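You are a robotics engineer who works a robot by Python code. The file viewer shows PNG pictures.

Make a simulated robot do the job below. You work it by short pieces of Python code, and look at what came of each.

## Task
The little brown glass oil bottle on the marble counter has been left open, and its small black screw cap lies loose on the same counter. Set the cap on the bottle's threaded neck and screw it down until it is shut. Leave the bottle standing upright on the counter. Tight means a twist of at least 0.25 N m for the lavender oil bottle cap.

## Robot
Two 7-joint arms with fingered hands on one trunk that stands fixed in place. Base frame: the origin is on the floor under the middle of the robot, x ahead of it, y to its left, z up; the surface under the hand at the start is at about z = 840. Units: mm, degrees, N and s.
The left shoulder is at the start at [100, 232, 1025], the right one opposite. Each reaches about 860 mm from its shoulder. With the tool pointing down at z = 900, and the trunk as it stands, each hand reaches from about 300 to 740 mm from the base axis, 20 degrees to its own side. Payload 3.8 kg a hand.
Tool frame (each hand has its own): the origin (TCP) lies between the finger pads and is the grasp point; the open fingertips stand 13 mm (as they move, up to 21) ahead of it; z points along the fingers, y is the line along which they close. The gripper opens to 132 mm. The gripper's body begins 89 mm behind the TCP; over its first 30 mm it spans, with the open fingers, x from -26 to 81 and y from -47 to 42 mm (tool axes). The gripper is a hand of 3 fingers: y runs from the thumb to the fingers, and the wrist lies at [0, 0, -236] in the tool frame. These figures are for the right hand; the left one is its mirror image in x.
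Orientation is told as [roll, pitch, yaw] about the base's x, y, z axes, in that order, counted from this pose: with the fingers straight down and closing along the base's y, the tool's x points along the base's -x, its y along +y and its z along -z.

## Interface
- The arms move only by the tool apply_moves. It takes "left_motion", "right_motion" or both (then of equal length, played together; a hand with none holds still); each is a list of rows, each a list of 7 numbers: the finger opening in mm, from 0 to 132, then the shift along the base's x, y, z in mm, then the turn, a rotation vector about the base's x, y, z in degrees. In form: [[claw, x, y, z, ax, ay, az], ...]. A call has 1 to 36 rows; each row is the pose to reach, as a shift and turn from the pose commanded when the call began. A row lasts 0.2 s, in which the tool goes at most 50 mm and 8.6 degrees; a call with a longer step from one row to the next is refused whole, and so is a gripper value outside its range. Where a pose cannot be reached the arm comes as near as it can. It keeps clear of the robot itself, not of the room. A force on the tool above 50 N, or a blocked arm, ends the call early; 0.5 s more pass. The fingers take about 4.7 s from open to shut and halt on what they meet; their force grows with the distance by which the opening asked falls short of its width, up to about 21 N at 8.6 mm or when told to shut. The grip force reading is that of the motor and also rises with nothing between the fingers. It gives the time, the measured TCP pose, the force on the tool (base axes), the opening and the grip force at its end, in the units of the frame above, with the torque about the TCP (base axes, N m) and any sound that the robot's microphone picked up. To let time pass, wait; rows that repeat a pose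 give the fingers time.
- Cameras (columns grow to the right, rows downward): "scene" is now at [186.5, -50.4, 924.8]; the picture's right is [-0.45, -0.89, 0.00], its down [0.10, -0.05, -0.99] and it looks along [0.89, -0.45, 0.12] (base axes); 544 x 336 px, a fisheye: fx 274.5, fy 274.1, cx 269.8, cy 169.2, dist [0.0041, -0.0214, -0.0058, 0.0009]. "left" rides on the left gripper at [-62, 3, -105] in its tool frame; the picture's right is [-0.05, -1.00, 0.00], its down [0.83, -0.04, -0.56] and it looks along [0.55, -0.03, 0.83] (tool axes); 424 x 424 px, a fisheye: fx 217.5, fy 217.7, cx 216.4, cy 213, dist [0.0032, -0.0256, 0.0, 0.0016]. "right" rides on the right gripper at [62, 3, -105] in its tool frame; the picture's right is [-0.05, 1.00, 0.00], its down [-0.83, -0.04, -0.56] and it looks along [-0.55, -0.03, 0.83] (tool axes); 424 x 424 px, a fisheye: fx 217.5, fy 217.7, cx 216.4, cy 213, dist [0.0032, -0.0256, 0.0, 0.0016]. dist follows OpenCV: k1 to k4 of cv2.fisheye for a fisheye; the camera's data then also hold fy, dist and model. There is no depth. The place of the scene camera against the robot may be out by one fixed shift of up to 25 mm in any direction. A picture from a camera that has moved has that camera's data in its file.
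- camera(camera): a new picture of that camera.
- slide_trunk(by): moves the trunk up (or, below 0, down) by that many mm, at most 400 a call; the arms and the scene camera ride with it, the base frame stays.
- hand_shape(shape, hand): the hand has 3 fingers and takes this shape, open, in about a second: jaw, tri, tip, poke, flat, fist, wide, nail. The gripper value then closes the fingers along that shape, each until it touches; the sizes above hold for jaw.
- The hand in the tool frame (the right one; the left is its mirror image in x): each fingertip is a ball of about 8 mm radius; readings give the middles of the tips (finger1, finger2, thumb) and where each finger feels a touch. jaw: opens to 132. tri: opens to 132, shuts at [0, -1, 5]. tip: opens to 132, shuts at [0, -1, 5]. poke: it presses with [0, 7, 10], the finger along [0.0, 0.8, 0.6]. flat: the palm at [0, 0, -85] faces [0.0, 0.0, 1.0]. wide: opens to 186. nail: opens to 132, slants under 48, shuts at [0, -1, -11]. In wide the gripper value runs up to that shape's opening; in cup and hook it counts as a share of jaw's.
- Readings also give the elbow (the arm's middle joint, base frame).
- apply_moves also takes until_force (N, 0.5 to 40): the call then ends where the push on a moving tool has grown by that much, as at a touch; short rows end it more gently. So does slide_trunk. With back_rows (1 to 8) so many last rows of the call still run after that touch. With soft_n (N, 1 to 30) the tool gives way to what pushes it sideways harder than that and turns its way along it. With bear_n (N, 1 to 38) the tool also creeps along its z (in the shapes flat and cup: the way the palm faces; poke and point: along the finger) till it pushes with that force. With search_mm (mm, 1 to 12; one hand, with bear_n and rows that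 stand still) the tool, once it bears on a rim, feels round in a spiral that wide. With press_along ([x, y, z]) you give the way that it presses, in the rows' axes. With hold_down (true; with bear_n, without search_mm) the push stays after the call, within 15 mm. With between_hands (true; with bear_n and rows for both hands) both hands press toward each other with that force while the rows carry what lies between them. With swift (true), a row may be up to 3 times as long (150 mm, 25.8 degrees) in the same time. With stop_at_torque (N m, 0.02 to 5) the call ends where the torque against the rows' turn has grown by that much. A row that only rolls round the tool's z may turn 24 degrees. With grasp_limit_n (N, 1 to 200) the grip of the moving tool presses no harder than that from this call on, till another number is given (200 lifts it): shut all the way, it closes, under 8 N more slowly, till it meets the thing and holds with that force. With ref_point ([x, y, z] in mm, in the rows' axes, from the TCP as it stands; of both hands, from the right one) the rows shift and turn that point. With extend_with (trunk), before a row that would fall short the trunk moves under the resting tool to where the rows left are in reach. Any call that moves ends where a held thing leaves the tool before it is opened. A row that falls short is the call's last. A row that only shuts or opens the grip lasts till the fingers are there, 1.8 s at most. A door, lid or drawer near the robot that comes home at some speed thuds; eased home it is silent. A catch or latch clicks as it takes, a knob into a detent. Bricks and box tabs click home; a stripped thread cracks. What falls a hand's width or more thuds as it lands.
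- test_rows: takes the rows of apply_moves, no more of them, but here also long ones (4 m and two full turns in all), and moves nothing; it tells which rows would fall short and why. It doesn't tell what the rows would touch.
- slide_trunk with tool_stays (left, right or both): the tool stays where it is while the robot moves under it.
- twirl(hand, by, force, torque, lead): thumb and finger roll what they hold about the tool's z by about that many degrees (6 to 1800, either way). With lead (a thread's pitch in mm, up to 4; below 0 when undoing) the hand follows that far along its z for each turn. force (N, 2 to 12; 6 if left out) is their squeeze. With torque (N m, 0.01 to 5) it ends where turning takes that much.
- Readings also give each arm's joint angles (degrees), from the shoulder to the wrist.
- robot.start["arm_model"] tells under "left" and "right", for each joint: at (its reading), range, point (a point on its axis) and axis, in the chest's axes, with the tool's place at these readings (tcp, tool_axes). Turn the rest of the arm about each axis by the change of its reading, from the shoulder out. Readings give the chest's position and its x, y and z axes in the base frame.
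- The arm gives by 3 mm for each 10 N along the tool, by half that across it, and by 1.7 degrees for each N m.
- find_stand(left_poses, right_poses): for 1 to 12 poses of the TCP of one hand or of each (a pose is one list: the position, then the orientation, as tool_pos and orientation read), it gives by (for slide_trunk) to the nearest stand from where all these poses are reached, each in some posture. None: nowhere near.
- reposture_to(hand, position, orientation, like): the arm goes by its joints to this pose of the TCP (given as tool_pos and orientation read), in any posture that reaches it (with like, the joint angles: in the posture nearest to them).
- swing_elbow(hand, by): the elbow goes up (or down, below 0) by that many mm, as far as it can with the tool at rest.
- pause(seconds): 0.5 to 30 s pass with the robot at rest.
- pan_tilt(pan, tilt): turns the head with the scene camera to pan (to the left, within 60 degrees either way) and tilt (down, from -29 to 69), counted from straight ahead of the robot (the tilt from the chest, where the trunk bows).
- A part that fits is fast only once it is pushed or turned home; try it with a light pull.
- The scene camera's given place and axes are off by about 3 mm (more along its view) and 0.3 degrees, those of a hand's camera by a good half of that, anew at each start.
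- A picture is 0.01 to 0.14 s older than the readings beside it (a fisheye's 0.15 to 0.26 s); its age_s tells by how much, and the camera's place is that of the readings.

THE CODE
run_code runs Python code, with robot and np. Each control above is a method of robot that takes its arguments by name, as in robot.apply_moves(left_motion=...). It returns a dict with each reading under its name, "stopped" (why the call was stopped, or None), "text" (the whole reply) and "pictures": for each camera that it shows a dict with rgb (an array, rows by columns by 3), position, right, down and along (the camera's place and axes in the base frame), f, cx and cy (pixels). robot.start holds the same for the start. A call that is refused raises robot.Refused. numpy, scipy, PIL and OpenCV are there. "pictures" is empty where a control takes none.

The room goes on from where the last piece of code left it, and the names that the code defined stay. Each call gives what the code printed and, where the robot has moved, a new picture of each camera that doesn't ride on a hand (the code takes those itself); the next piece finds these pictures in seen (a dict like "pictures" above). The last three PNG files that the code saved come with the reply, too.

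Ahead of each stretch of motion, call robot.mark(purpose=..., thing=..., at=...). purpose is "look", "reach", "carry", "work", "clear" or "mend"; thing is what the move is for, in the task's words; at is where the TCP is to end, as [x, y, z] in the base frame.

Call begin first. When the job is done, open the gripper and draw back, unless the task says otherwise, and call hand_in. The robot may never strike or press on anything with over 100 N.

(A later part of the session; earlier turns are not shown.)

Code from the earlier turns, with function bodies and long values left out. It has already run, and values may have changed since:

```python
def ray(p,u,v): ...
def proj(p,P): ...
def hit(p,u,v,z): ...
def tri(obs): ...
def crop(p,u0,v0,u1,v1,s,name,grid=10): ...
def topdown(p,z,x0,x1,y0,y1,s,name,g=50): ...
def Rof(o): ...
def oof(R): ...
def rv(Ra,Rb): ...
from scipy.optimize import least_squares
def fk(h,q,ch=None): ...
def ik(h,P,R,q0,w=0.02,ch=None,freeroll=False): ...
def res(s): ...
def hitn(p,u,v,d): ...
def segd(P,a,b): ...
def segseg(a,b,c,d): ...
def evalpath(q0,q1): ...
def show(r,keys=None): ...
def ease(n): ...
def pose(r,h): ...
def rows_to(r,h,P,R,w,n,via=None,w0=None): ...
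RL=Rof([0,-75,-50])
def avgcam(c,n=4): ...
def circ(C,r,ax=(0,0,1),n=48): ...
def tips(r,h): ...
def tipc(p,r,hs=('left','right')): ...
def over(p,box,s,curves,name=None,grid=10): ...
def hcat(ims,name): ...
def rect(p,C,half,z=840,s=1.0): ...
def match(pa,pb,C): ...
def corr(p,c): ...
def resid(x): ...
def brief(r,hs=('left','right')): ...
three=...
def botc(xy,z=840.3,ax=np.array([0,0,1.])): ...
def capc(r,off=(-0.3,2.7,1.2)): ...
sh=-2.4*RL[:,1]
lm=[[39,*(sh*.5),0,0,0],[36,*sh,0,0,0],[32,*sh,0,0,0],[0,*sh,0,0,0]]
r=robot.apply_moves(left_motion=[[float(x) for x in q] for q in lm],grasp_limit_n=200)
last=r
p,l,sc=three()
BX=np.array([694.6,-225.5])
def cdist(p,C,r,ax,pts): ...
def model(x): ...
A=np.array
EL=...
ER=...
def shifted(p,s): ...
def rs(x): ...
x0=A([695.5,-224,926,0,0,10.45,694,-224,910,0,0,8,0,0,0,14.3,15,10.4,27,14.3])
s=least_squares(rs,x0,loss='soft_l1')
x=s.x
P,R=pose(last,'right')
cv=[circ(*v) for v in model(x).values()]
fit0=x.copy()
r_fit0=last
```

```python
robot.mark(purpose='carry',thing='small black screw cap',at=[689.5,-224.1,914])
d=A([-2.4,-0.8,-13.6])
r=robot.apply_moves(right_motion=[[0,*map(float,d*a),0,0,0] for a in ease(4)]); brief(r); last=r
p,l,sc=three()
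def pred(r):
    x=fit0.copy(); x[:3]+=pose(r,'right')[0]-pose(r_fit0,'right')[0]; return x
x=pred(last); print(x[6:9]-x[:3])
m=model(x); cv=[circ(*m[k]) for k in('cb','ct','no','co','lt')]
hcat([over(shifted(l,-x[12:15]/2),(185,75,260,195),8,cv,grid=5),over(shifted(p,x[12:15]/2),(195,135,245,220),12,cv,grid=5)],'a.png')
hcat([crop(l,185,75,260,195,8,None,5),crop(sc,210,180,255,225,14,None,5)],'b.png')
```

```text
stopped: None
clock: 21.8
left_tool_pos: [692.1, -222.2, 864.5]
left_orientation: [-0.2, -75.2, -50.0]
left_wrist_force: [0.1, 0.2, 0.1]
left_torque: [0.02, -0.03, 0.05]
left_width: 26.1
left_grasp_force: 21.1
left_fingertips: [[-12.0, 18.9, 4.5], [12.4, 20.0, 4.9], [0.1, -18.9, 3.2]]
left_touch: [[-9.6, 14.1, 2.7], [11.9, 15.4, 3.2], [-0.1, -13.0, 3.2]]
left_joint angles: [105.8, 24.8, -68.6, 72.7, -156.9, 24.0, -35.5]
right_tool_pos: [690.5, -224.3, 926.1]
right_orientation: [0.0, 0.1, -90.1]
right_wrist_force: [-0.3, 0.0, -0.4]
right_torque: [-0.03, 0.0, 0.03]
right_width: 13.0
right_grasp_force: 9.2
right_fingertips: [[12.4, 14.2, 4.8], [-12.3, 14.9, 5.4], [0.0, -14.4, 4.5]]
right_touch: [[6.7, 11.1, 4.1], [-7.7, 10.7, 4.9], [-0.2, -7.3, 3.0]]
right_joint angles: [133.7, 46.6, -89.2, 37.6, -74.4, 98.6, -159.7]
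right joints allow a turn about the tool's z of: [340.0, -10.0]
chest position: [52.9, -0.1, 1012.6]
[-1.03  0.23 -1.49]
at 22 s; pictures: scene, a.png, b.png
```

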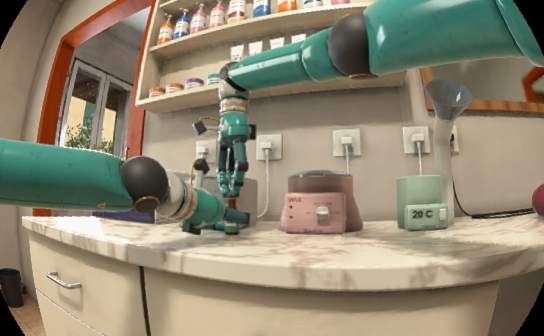

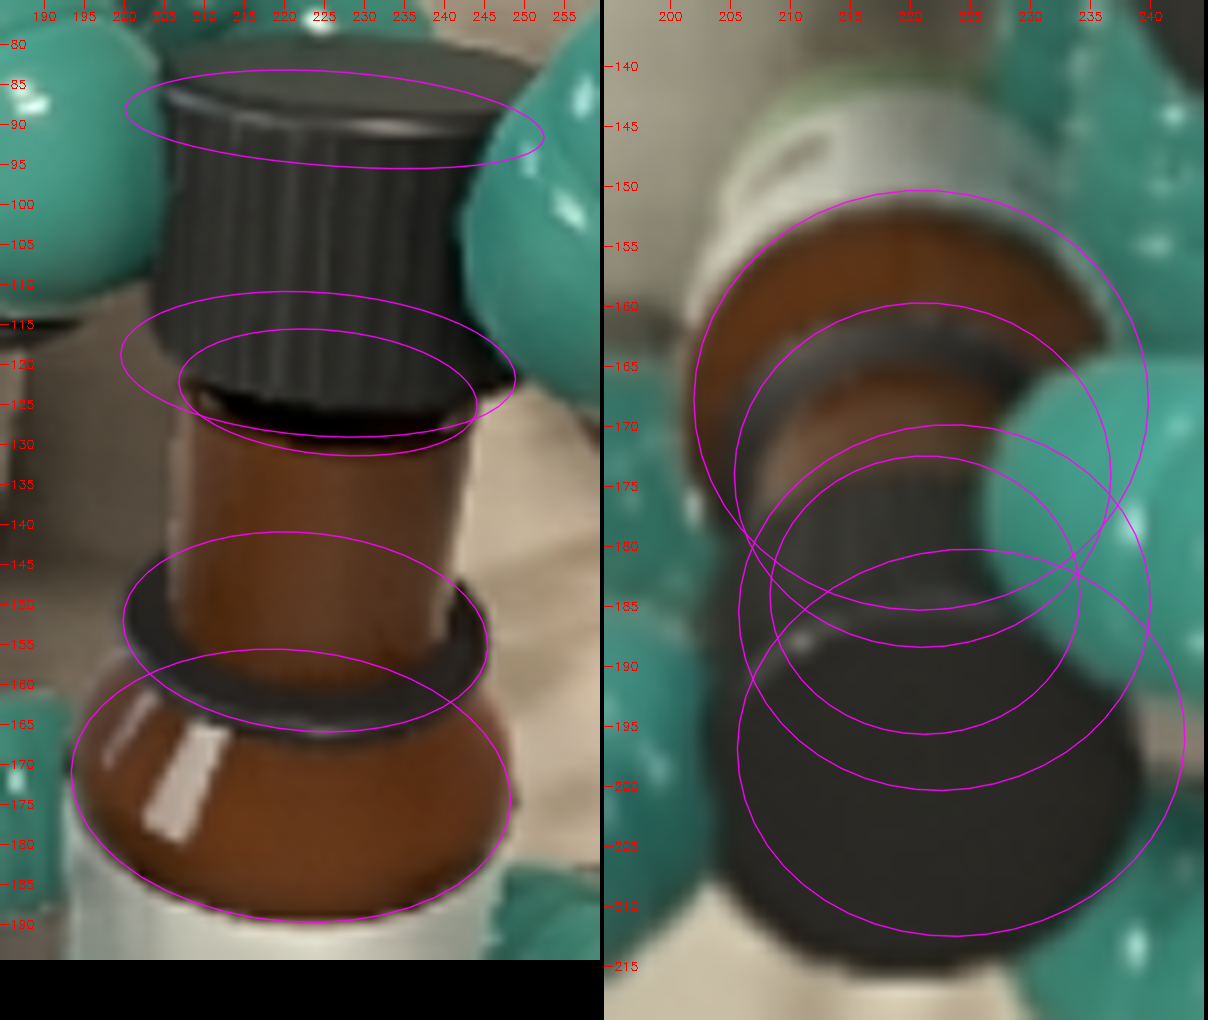

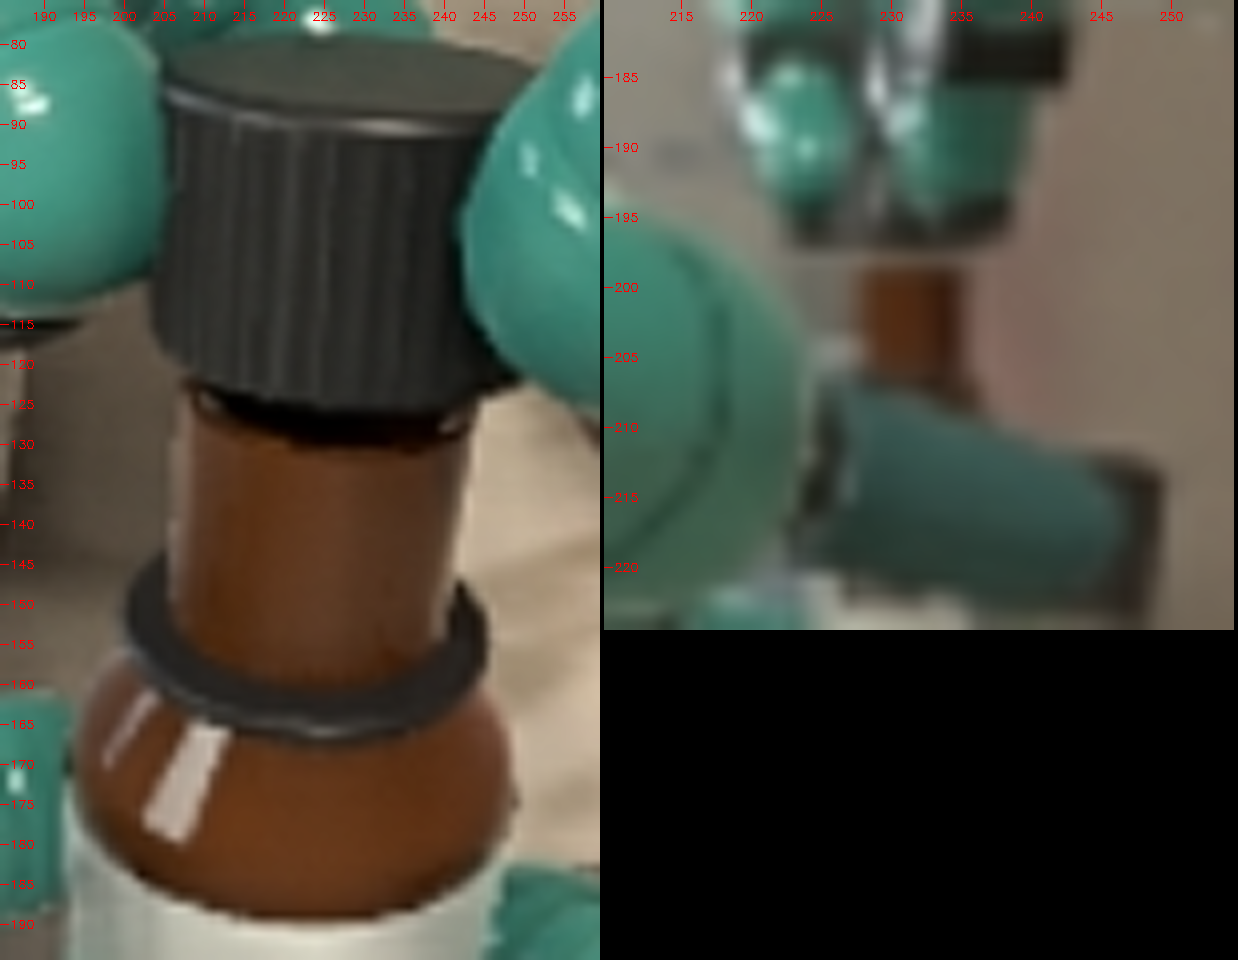

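```python
rm=[[0,0.3,0.45,-z,0,0,0] for z in (1.5,3.5,5.5,7.5,9.5,11,12.5,14,15.5)]
r=robot.apply_moves(right_motion=rm,until_force=2.5); brief(r); last=r
p,l,sc=three()
hcat([crop(l,160,75,290,245,5,None,10),crop(p,185,135,255,225,9,None,10),crop(sc,215,185,250,240,10,None,5)],'b.png')
set0=(p,l,sc,last)
```

```text
stopped: stopped in row 9 (right hand): the force on the tool changed by as much as was asked; the commanded pose now lies on the row's line, as far along as the tool got
clock: 24.1
left_tool_pos: [692.0, -222.3, 864.3]
left_orientation: [-0.2, -75.0, -49.8]
left_wrist_force: [-0.1, 0.2, 0.3]
left_torque: [0.04, 0.03, 0.0]
left_width: 25.8
left_grasp_force: 21.0
left_fingertips: [[-12.0, 18.9, 4.5], [11.4, 19.9, 4.1], [0.1, -18.9, 3.2]]
left_touch: [[-10.2, 14.0, 2.5], [12.4, 15.2, 4.0], [-0.2, -13.1, 2.6]]
left_joint angles: [105.8, 24.8, -68.6, 72.7, -156.8, 24.0, -35.5]
right_tool_pos: [689.0, -221.7, 915.7]
right_orientation: [0.1, 0.1, -90.1]
right_wrist_force: [-0.2, 0.0, 2.0]
right_torque: [0.01, -0.06, 0.03]
right_width: 13.1
right_grasp_force: 10.5
right_fingertips: [[11.4, 13.6, 4.7], [-11.9, 14.4, 4.3], [0.0, -14.4, 4.5]]
right_touch: [[6.8, 9.4, 4.9], [-6.5, 10.6, 5.1], [0.5, -8.2, 3.3]]
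right_joint angles: [132.6, 47.1, -89.1, 39.3, -74.6, 97.4, -158.8]
right joints allow a turn about the tool's z of: [330.0, -10.0]
chest position: [52.8, -0.0, 1012.6]
stopped in row 9 (right hand): the force on the tool changed by as much as was asked; the commanded pose now lies on the row's line, as far along as the tool got
at 24 s; pictures: scene, b.png
```

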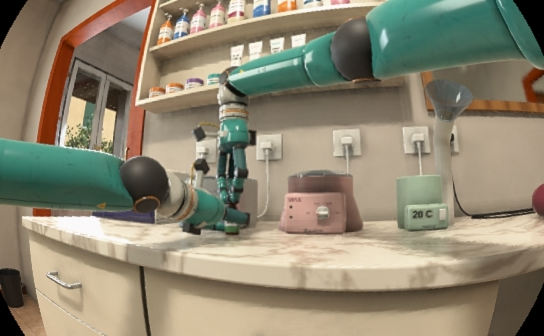

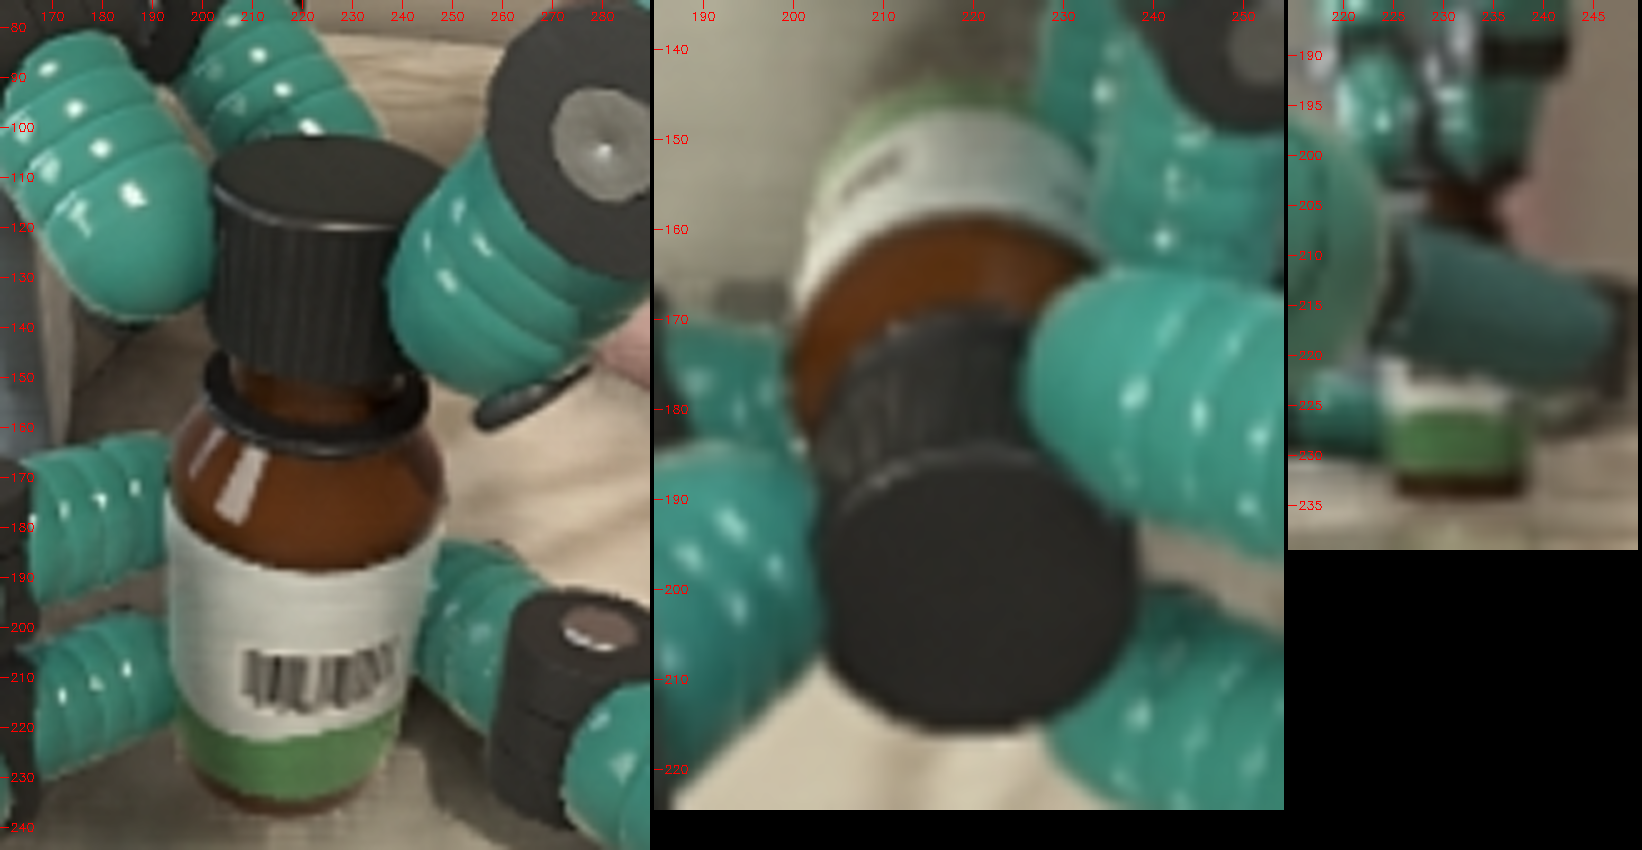

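```python
robot.mark(purpose='work',thing='small black screw cap',at=[692,-224,912])
OFF=A([-0.3,2.6,0])
def refpt(r): return [float(v) for v in pose(r,'right')[1]@OFF]
def look(name='b.png'):
    global p,l,sc
    p,l,sc=three()
    hcat([crop(l,160,75,290,245,5,None,10),crop(p,185,135,255,225,9,None,10),crop(sc,215,185,250,240,10,None,5)],name)
rm=[[0,0,0,0,0,0,-a] for a in (6,16,28,42,56,70,84,98,112,126,140,150)]
try:
    r=robot.apply_moves(right_motion=rm,ref_point=refpt(last),bear_n=3,stop_at_torque=0.15,grasp_limit_n=14); brief(r); last=r
    look()
except robot.Refused as e: print(e)
```

```text
stopped: None
clock: 27.1
left_tool_pos: [691.9, -222.3, 864.3]
left_orientation: [0.0, -74.9, -50.0]
left_wrist_force: [-1.9, -0.2, -0.2]
left_torque: [0.0, -0.01, -0.02]
left_width: 25.8
left_grasp_force: 21.2
left_fingertips: [[-12.0, 18.9, 4.5], [11.4, 19.9, 4.1], [0.1, -18.9, 3.2]]
left_touch: [[-11.1, 13.2, 3.2], [12.1, 15.5, 4.0], [-0.1, -13.2, 2.9]]
left_joint angles: [105.8, 24.8, -68.7, 72.6, -156.8, 24.0, -35.5]
right_tool_pos: [694.8, -221.5, 913.6]
right_orientation: [0.2, -0.2, 120.2]
right_wrist_force: [-0.1, 1.2, 3.0]
right_torque: [-0.01, 0.04, 0.0]
right_width: 13.2
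right_grasp_force: 13.9
right_fingertips: [[11.4, 13.6, 4.7], [-11.9, 14.4, 4.3], [0.0, -14.4, 4.5]]
right_touch: [[7.1, 10.6, 4.1], [-6.9, 10.6, 4.9], [0.4, -7.7, 2.9]]
right_joint angles: [133.6, 44.7, -93.4, 34.7, -71.1, 96.8, -11.8]
right joints allow a turn about the tool's z of: [180.0, -160.0]
chest position: [52.7, 0.1, 1012.6]
at 27 s; pictures: scene, b.png
```

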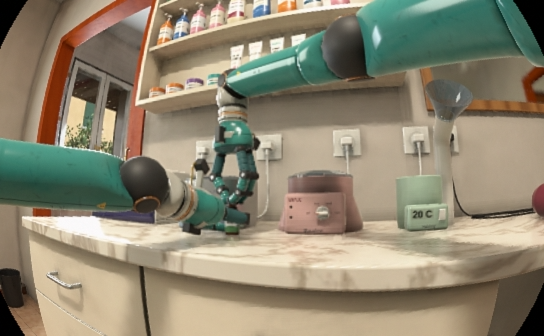

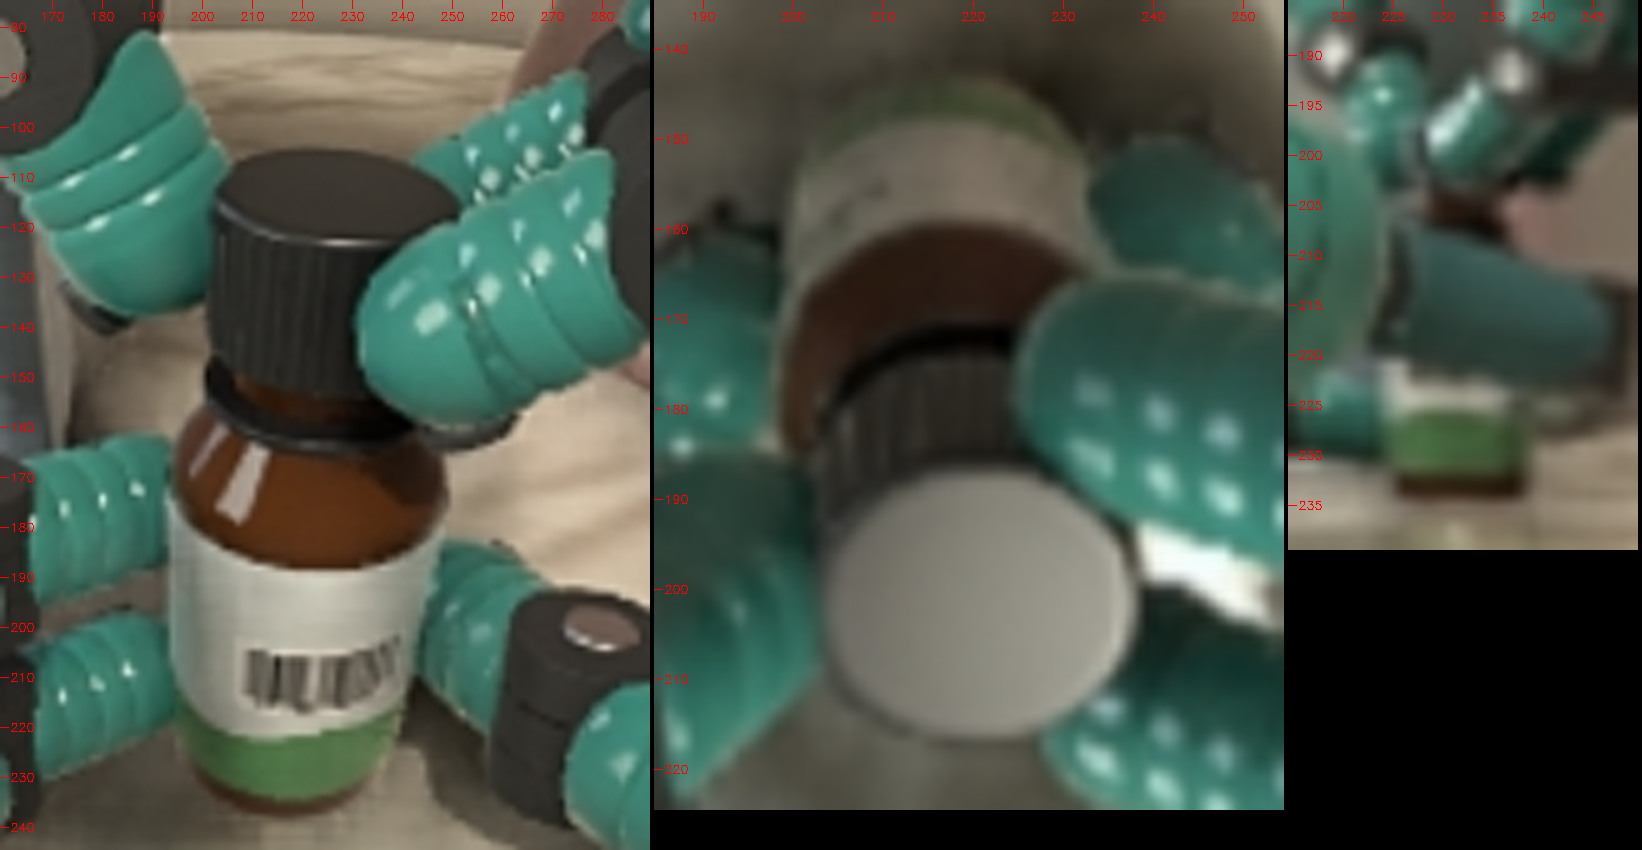

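```python
rm=[[0,0,0,0,0,0,-a] for a in (7,20,34,48,62,76,90,104,118,132,146,160,170)]
t=robot.test_rows(right_motion=rm); print(t['text'])
if 'every row' in t['text']:
    r=robot.apply_moves(right_motion=rm,ref_point=refpt(last),bear_n=3,stop_at_torque=0.15); brief(r); last=r
    look(); crop(sc,140,100,290,245,6,'a.png')
```

```text
every row is in reach
right fingertips at the last pose, as now bent (base frame): [[698.0, -205.0, 907.0], [713.0, -223.0, 907.0], [684.0, -232.0, 908.0]]
stopped: stopped in row 11 (right hand): the torque grew by the amount asked; the commanded pose is now the measured one
clock: 30.0
left_tool_pos: [692.0, -222.7, 864.2]
left_orientation: [-0.1, -75.0, -50.5]
left_wrist_force: [1.1, -0.4, 0.2]
left_torque: [0.0, 0.01, -0.13]
left_width: 25.2
left_grasp_force: 20.9
left_fingertips: [[-11.8, 20.6, 3.9], [12.1, 21.3, 4.4], [-0.9, -17.9, 2.5]]
left_touch: [[-10.2, 14.9, 2.9], [12.0, 16.6, 5.8], [-0.5, -12.5, 2.2]]
left_joint angles: [106.2, 25.0, -69.3, 72.3, -155.8, 23.1, -35.9]
right_tool_pos: [691.4, -226.2, 911.8]
right_orientation: [0.3, -0.4, -14.6]
right_wrist_force: [-0.7, 0.3, 0.4]
right_torque: [0.06, -0.07, 0.16]
right_width: 13.2
right_grasp_force: 14.1
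right_fingertips: [[12.0, 12.0, 4.0], [-12.2, 16.5, 5.3], [0.0, -14.4, 4.5]]
right_touch: [[7.1, 8.0, 4.5], [-8.2, 10.4, 5.2], [-0.4, -7.5, 3.2]]
right_joint angles: [135.4, 47.6, -98.6, 40.6, -67.0, 93.5, 125.0]
right joints allow a turn about the tool's z of: [50.0, -300.0]
chest position: [52.8, -0.0, 1012.6]
stopped in row 11 (right hand): the torque grew by the amount asked; the commanded pose is now the measured one
at 30 s; pictures: scene, b.png, a.png
```

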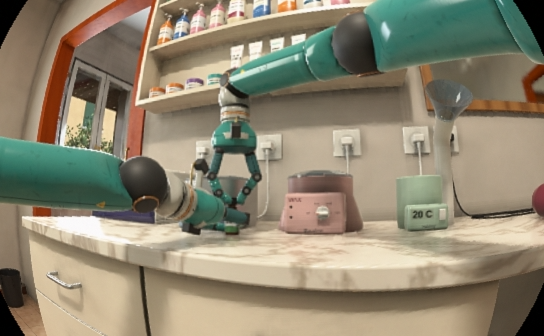

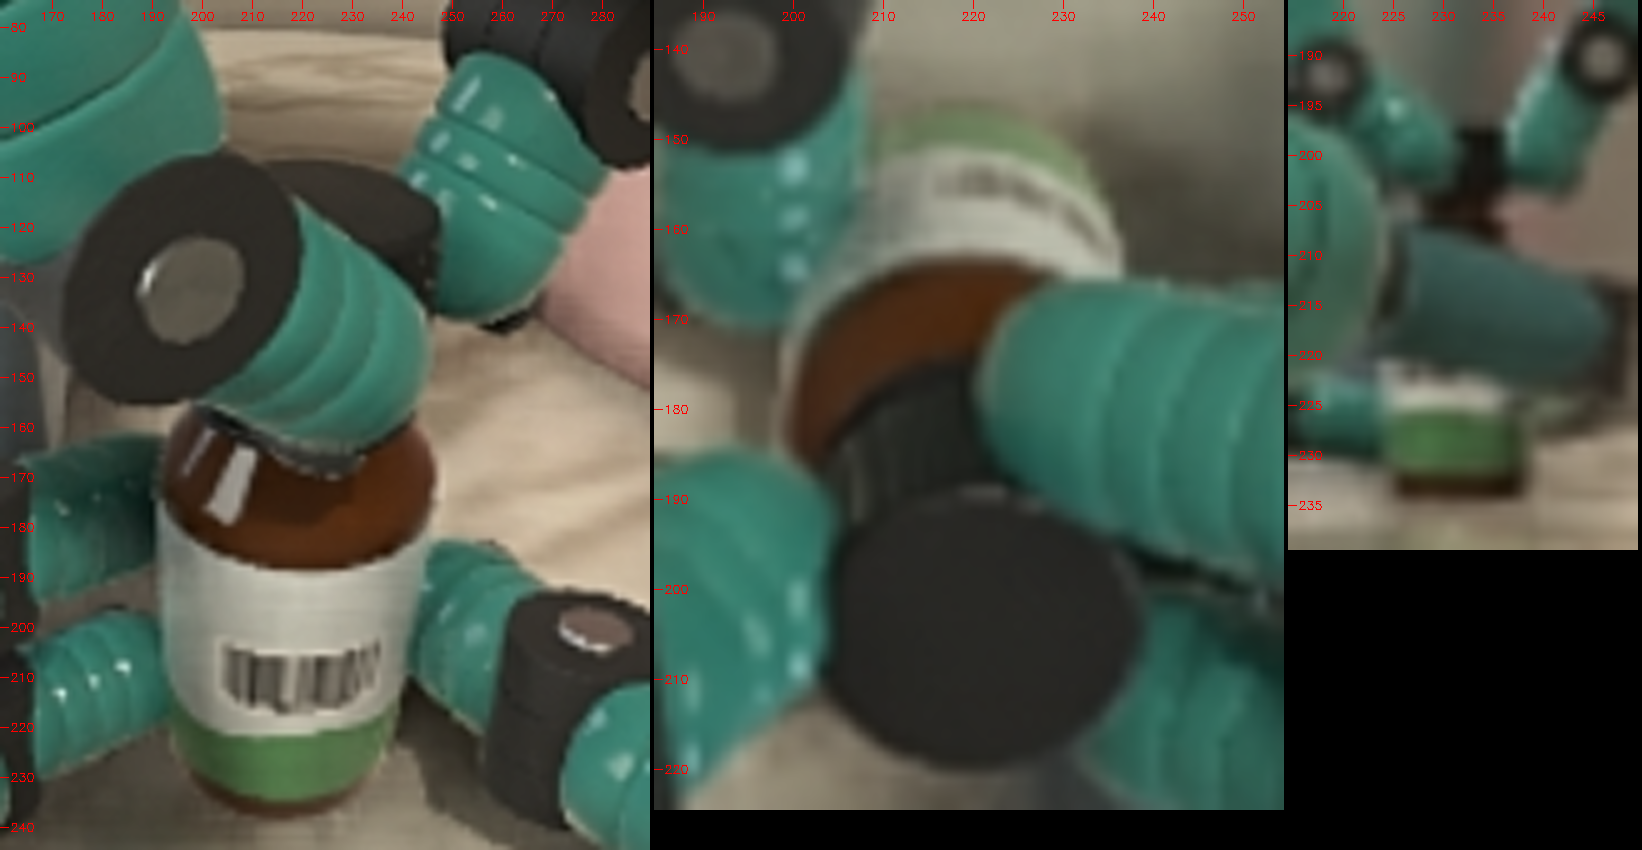

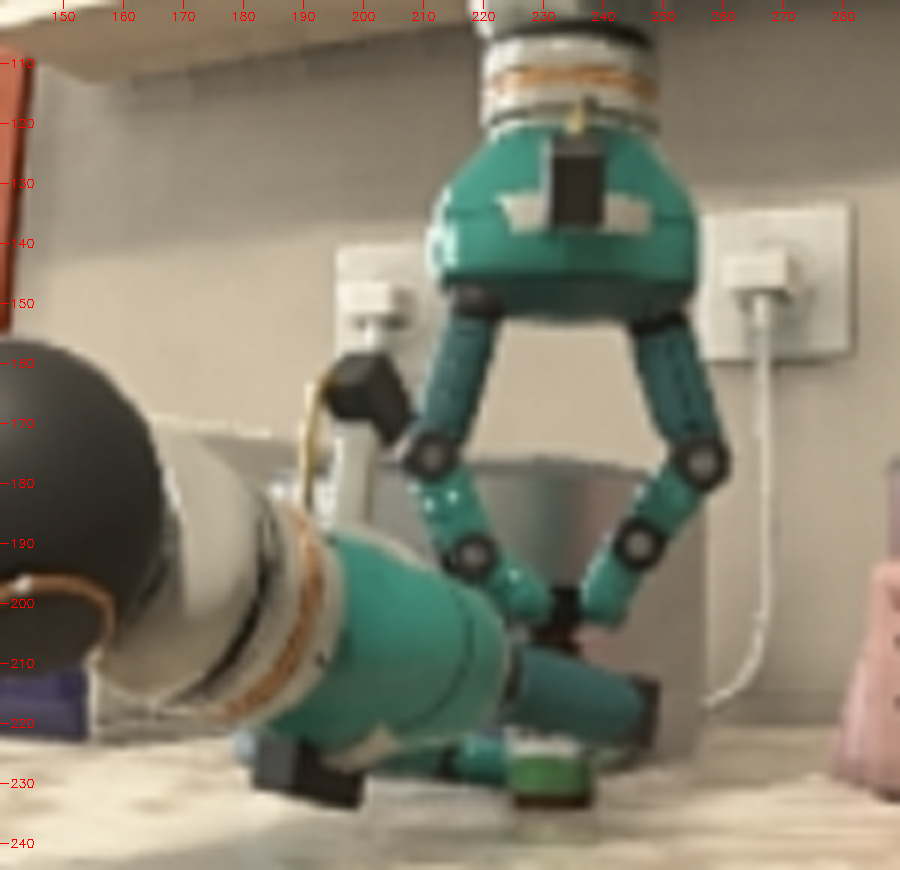

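```python
seat=(p,l,sc,last)
rm=[[0,0,0,0,0,0,-float(a)] for a in np.r_[0.5,1.5,3,np.arange(5,39,2)]]
r=robot.apply_moves(right_motion=rm,ref_point=refpt(last),bear_n=4,stop_at_torque=0.18,grasp_limit_n=200); brief(r); last=r
look()
T=[robot.camera(camera='scene') for i in range(3)]
print([ (t.get('right_torque'),t.get('left_torque')) for t in T])
```

```text
stopped: None
clock: 36.9
left_tool_pos: [691.5, -222.9, 865.0]
left_orientation: [-0.2, -75.0, -50.6]
left_wrist_force: [2.9, -1.5, 0.1]
left_torque: [0.05, 0.06, -0.26]
left_width: 24.5
left_grasp_force: 20.9
left_fingertips: [[-11.8, 20.6, 3.9], [12.1, 21.3, 4.4], [-0.9, -17.9, 2.5]]
left_touch: [[-11.3, 15.1, 4.3], [11.4, 14.6, 4.8], [-0.7, -11.7, 1.9]]
left_joint angles: [106.4, 25.0, -69.5, 72.1, -155.4, 22.8, -36.1]
right_tool_pos: [689.6, -223.0, 910.9]
right_orientation: [0.4, -0.1, -51.4]
right_wrist_force: [-2.0, 1.5, 3.3]
right_torque: [0.03, -0.05, 0.31]
right_width: 12.1
right_grasp_force: 20.5
right_fingertips: [[11.7, 8.8, 3.8], [-11.8, 17.4, 5.2], [-0.5, -11.6, 3.3]]
right_touch: [[6.0, 6.3, 3.9], [-9.1, 13.3, 5.5], [0.1, -5.9, 3.2]]
right_joint angles: [136.0, 47.6, -100.6, 41.2, -65.2, 92.8, 162.0]
right joints allow a turn about the tool's z of: [10.0, -330.0]
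chest position: [52.6, 0.2, 1012.6]
[(None, None), (None, None), (None, None)]
at 37 s; pictures: scene, b.png
```

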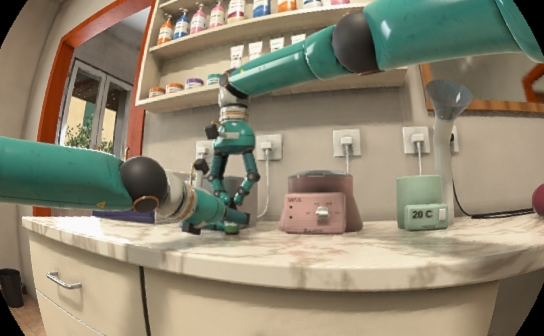

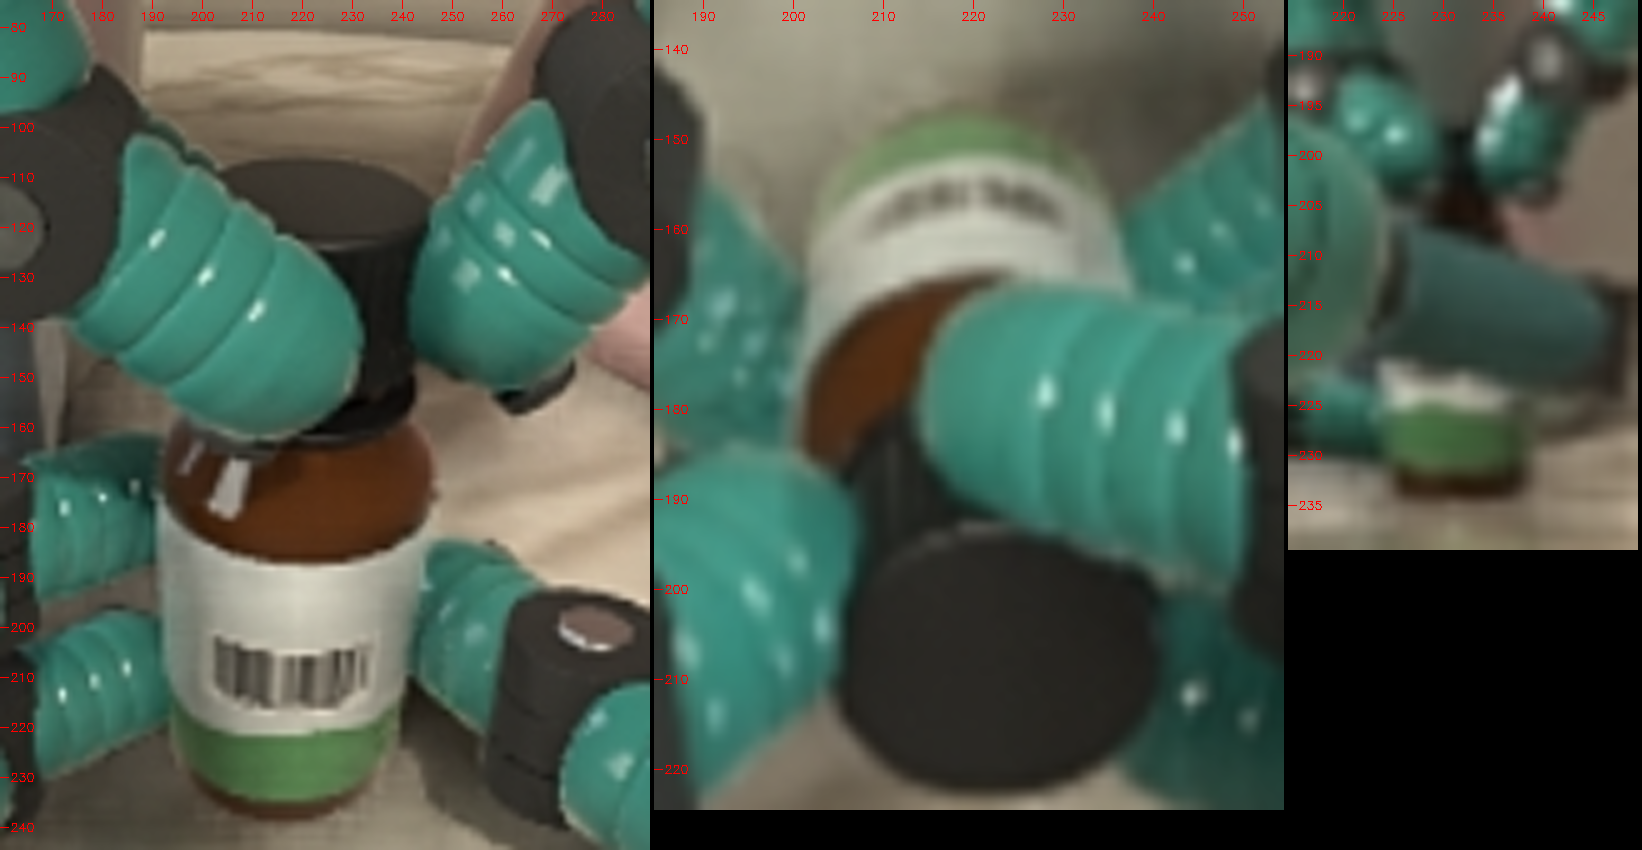

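```python
t1=(p,l,sc,last)
rm=[[0,0,0,0,0,0,-float(a)] for a in (1.5,3,4.5,6,7.5)]
r=robot.apply_moves(right_motion=rm,ref_point=refpt(last),stop_at_torque=0.1); brief(r); last=r
look()
```

```text
stopped: None
clock: 38.2
left_tool_pos: [691.5, -223.4, 865.1]
left_orientation: [-0.1, -74.8, -50.8]
left_wrist_force: [2.8, -1.9, -0.2]
left_torque: [0.02, 0.04, -0.22]
left_width: 24.6
left_grasp_force: 21.0
left_fingertips: [[-11.7, 19.3, 5.2], [12.1, 21.3, 4.4], [-0.9, -17.9, 2.5]]
left_touch: [[-11.4, 14.0, 4.5], [11.7, 15.2, 5.4], [0.8, -11.5, 1.5]]
left_joint angles: [106.4, 25.0, -69.5, 72.1, -155.5, 22.9, -36.1]
right_tool_pos: [689.3, -224.0, 911.0]
right_orientation: [0.2, 0.0, -58.7]
right_wrist_force: [-1.2, 2.6, 3.0]
right_torque: [0.06, -0.1, 0.24]
right_width: 11.6
right_grasp_force: 21.1
right_fingertips: [[12.5, 5.4, 3.9], [-11.9, 18.3, 4.6], [-0.5, -11.6, 3.3]]
right_touch: [[5.5, 6.0, 4.2], [-10.8, 13.2, 5.6], [-1.7, -5.9, 2.5]]
right_joint angles: [136.2, 47.6, -101.0, 41.3, -64.9, 92.7, 169.3]
right joints allow a turn about the tool's z of: [0.0, -340.0]
chest position: [52.6, -0.0, 1012.6]
at 38 s; pictures: scene, b.png
```

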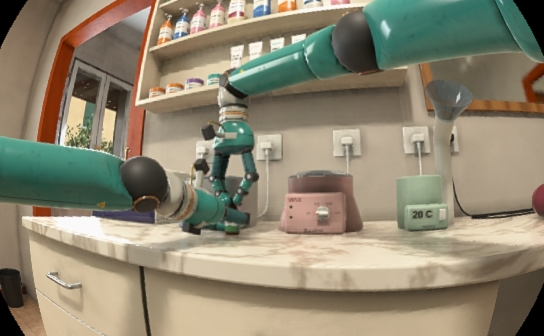

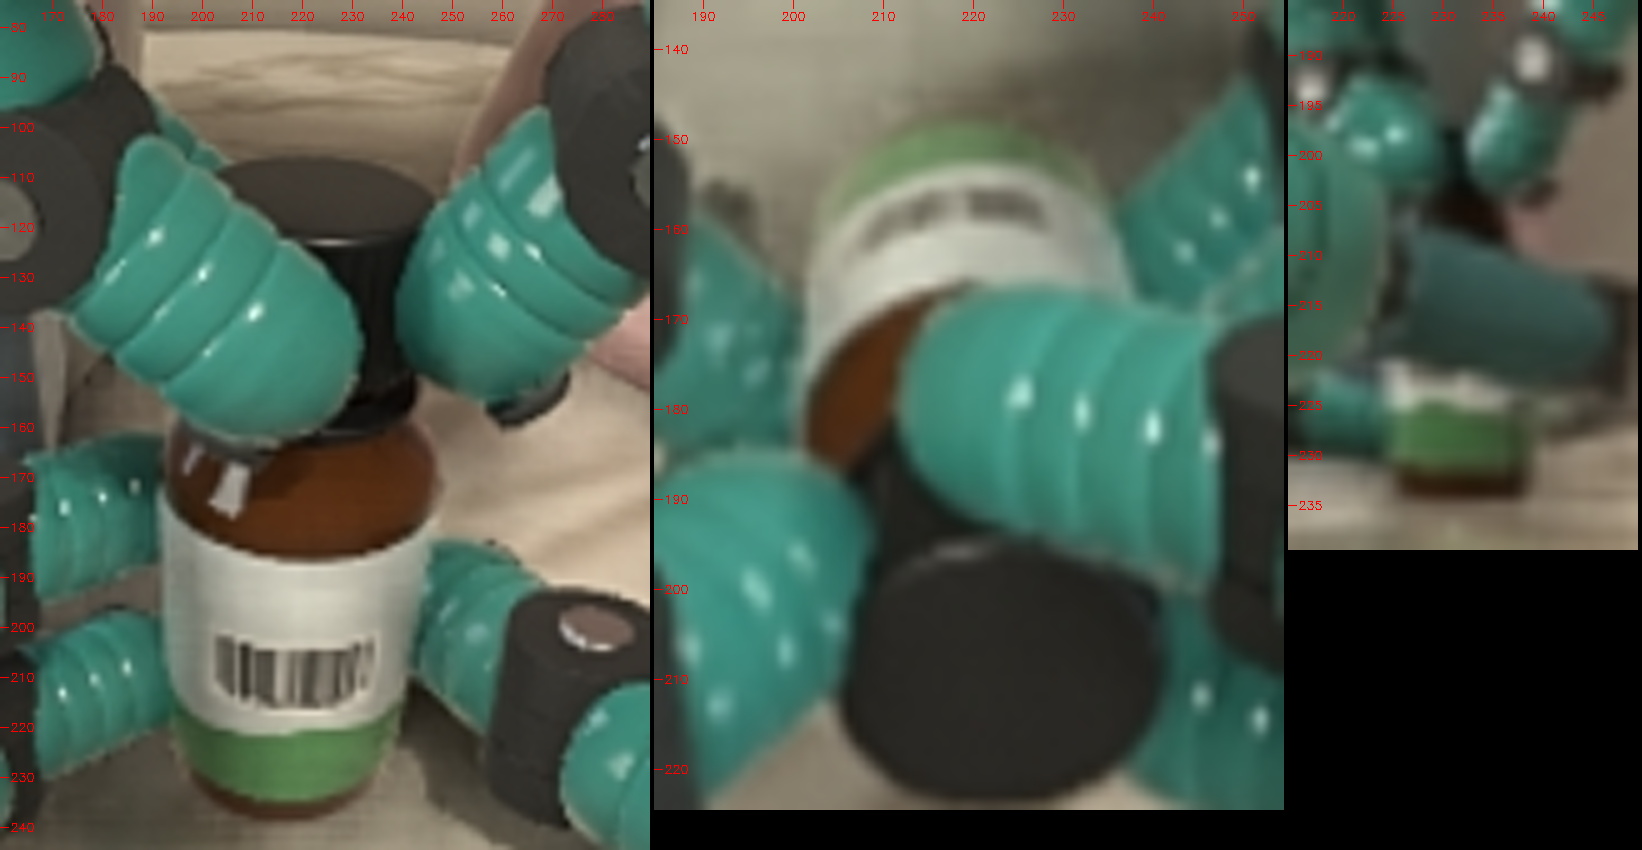

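```python
robot.mark(purpose='work',thing='small black screw cap',at=[696,-227,911])
rm=[[34,0,0,0.6,0,0,3],[34,0,0,0.6,0,0,3]]
rm=[[0,0,0,0.6,0,0,5],[34,0,0,0.6,0,0,5]]+[[34,float(7.2*a),float(-3.0*a),0.6,0,0,float(5+58*a)] for a in (.08,.21,.35,.5,.65,.79,.92,1)]
r=robot.apply_moves(right_motion=rm); brief(r); last=r
look(); crop(p,160,135,285,235,9,'a.png')
```

```text
stopped: None
clock: 41.4
left_tool_pos: [691.3, -222.6, 865.0]
left_orientation: [-0.2, -75.1, -50.2]
left_wrist_force: [0.1, 0.2, 0.3]
left_torque: [0.02, 0.01, 0.0]
left_width: 24.0
left_grasp_force: 20.9
left_fingertips: [[-11.6, 17.2, 4.1], [11.9, 17.8, 3.4], [-0.2, -21.7, 3.9]]
left_touch: [[-11.2, 11.8, 2.1], [11.8, 13.0, 3.6], [-0.2, -14.9, 2.9]]
left_joint angles: [106.0, 24.9, -68.9, 72.5, -156.3, 23.5, -35.8]
right_tool_pos: [697.5, -226.2, 909.2]
right_orientation: [0.3, -0.6, 3.6]
right_wrist_force: [0.4, 0.2, -0.3]
right_torque: [0.01, 0.01, 0.02]
right_width: 32.6
right_grasp_force: 0.0
right_fingertips: [[11.7, 25.1, 5.2], [-11.5, 25.0, 5.5], [0.4, -25.6, 3.8]]
right_joint angles: [134.0, 45.8, -95.9, 36.4, -69.2, 94.8, 104.9]
right joints allow a turn about the tool's z of: [70.0, -270.0]
chest position: [52.8, -0.0, 1012.6]
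at 41 s; pictures: scene, b.png, a.png
```

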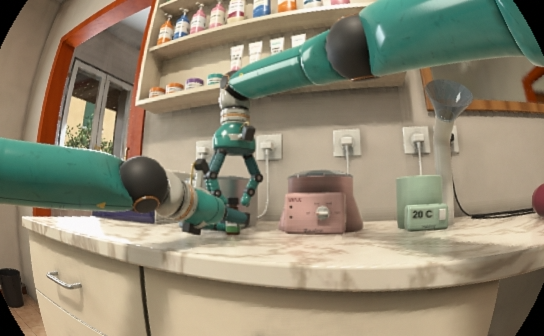

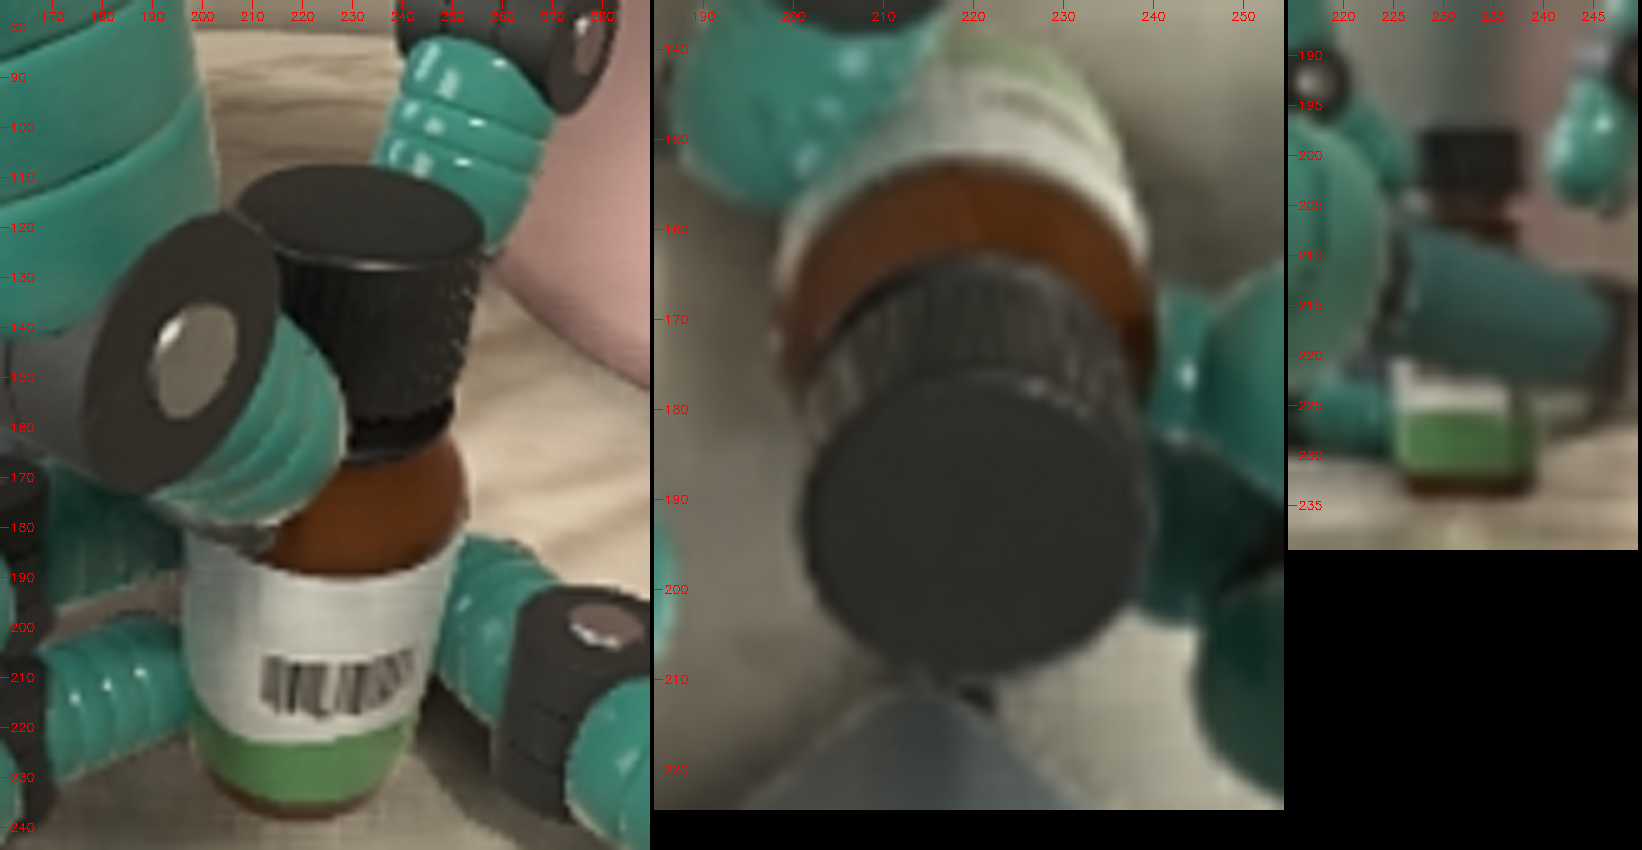

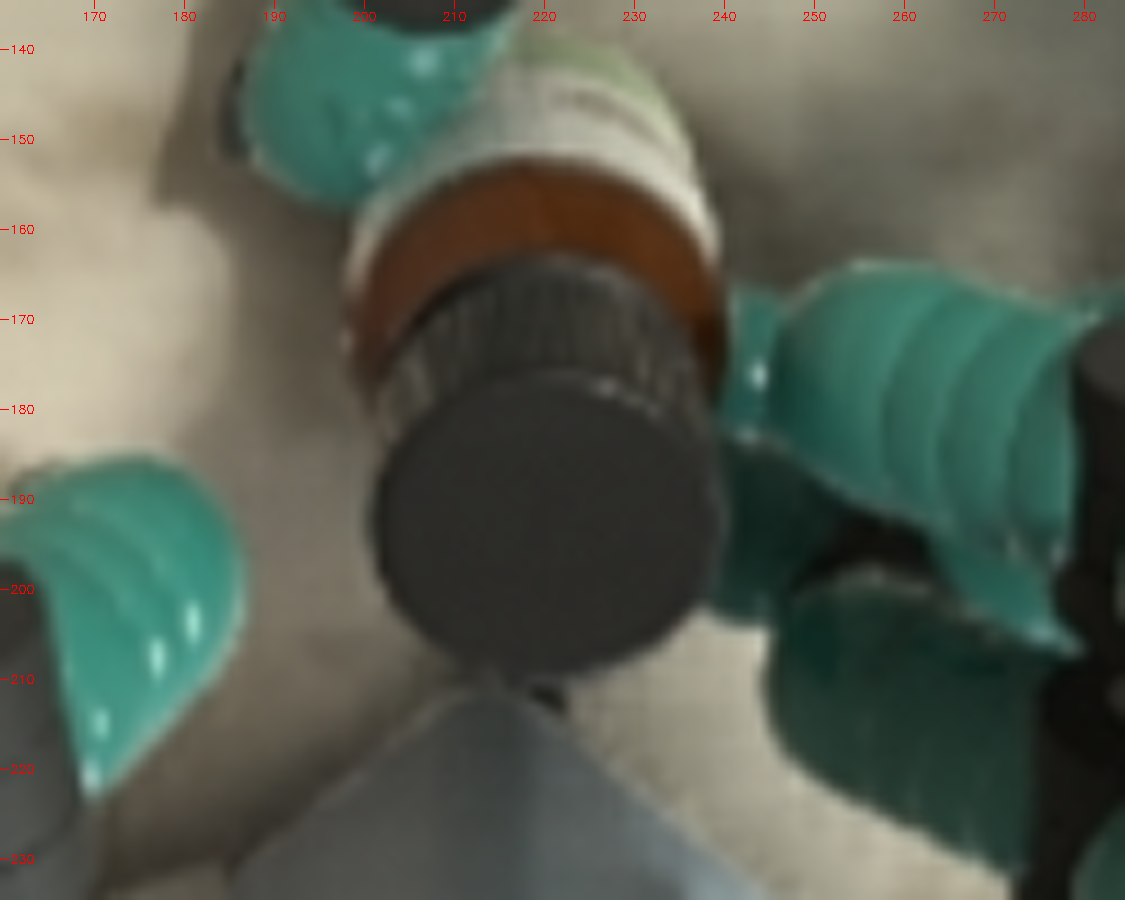

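```python
r=robot.apply_moves(right_motion=[[30,-1.5,-0.1,0.3,0,0,0],[25,-2.7,-0.2,0.5,0,0,0],[0,-2.7,-0.2,0.5,0,0,0]]); brief(r,['right']); last=r
def ccen(T):
    T=A(T)[:,:2]; M=2*(T[1:]-T[0]); b=(T[1:]**2).sum(1)-(T[0]**2).sum(); return np.linalg.solve(M,b)
print('cap in tool',ccen(r['right_touch']))
look('a.png')
OFF=A([1.5,2.6,0])
rm=[[0,0,0,0,0,0,-float(a)] for a in (2,6,10,14,18,22,26,29,32,35,38,40)]
r=robot.apply_moves(right_motion=rm,ref_point=refpt(last),bear_n=4,stop_at_torque=0.34); brief(r); last=r
print('cap in tool',ccen(r['right_touch']))
look()
```

```text
stopped: None
clock: 43.3
right_tool_pos: [694.4, -228.5, 909.4]
right_orientation: [0.2, -0.4, 3.4]
right_wrist_force: [0.0, -1.0, -0.7]
right_torque: [-0.03, -0.03, 0.01]
right_width: 12.3
right_grasp_force: 14.6
right_fingertips: [[12.6, 20.1, 4.4], [-12.2, 10.0, 4.5], [0.3, -10.9, 3.5]]
right_touch: [[9.9, 15.8, 4.9], [-5.8, 8.1, 4.5], [1.2, -4.7, 4.8]]
right_joint angles: [134.1, 46.8, -95.9, 38.1, -69.2, 94.6, 105.8]
right joints allow a turn about the tool's z of: [70.0, -280.0]
chest position: [52.8, -0.0, 1012.6]
cap in tool [5.09 5.74]
stopped: None
clock: 47.3
left_tool_pos: [690.0, -222.3, 864.3]
left_orientation: [-0.2, -75.2, -50.7]
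left_wrist_force: [-1.8, -0.6, 0.0]
left_torque: [-0.01, 0.0, -0.27]
left_width: 25.5
left_grasp_force: 20.9
left_fingertips: [[-11.6, 19.6, 5.6], [11.5, 21.5, 4.0], [-0.9, -18.1, 2.4]]
left_touch: [[-11.1, 15.0, 3.3], [11.2, 14.5, 5.9], [0.6, -12.1, 1.6]]
left_joint angles: [106.1, 25.1, -69.2, 72.5, -155.8, 22.9, -36.0]
right_tool_pos: [691.4, -227.3, 909.2]
right_orientation: [0.2, -0.5, -36.0]
right_wrist_force: [0.7, -0.7, 4.3]
right_torque: [0.01, -0.01, 0.27]
right_width: 12.3
right_grasp_force: 21.0
right_fingertips: [[12.5, 20.8, 4.8], [-12.7, 5.6, 2.6], [-0.1, -9.6, 1.8]]
right_touch: [[9.1, 17.2, 4.4], [-6.4, 8.2, 2.4], [1.9, -3.1, 3.7]]
right_joint angles: [134.8, 47.4, -97.9, 40.0, -67.8, 93.7, 146.0]
right joints allow a turn about the tool's z of: [30.0, -320.0]
chest position: [52.4, 0.1, 1012.6]
cap in tool [4.41 7.44]
at 47 s; pictures: scene, a.png, b.png
```

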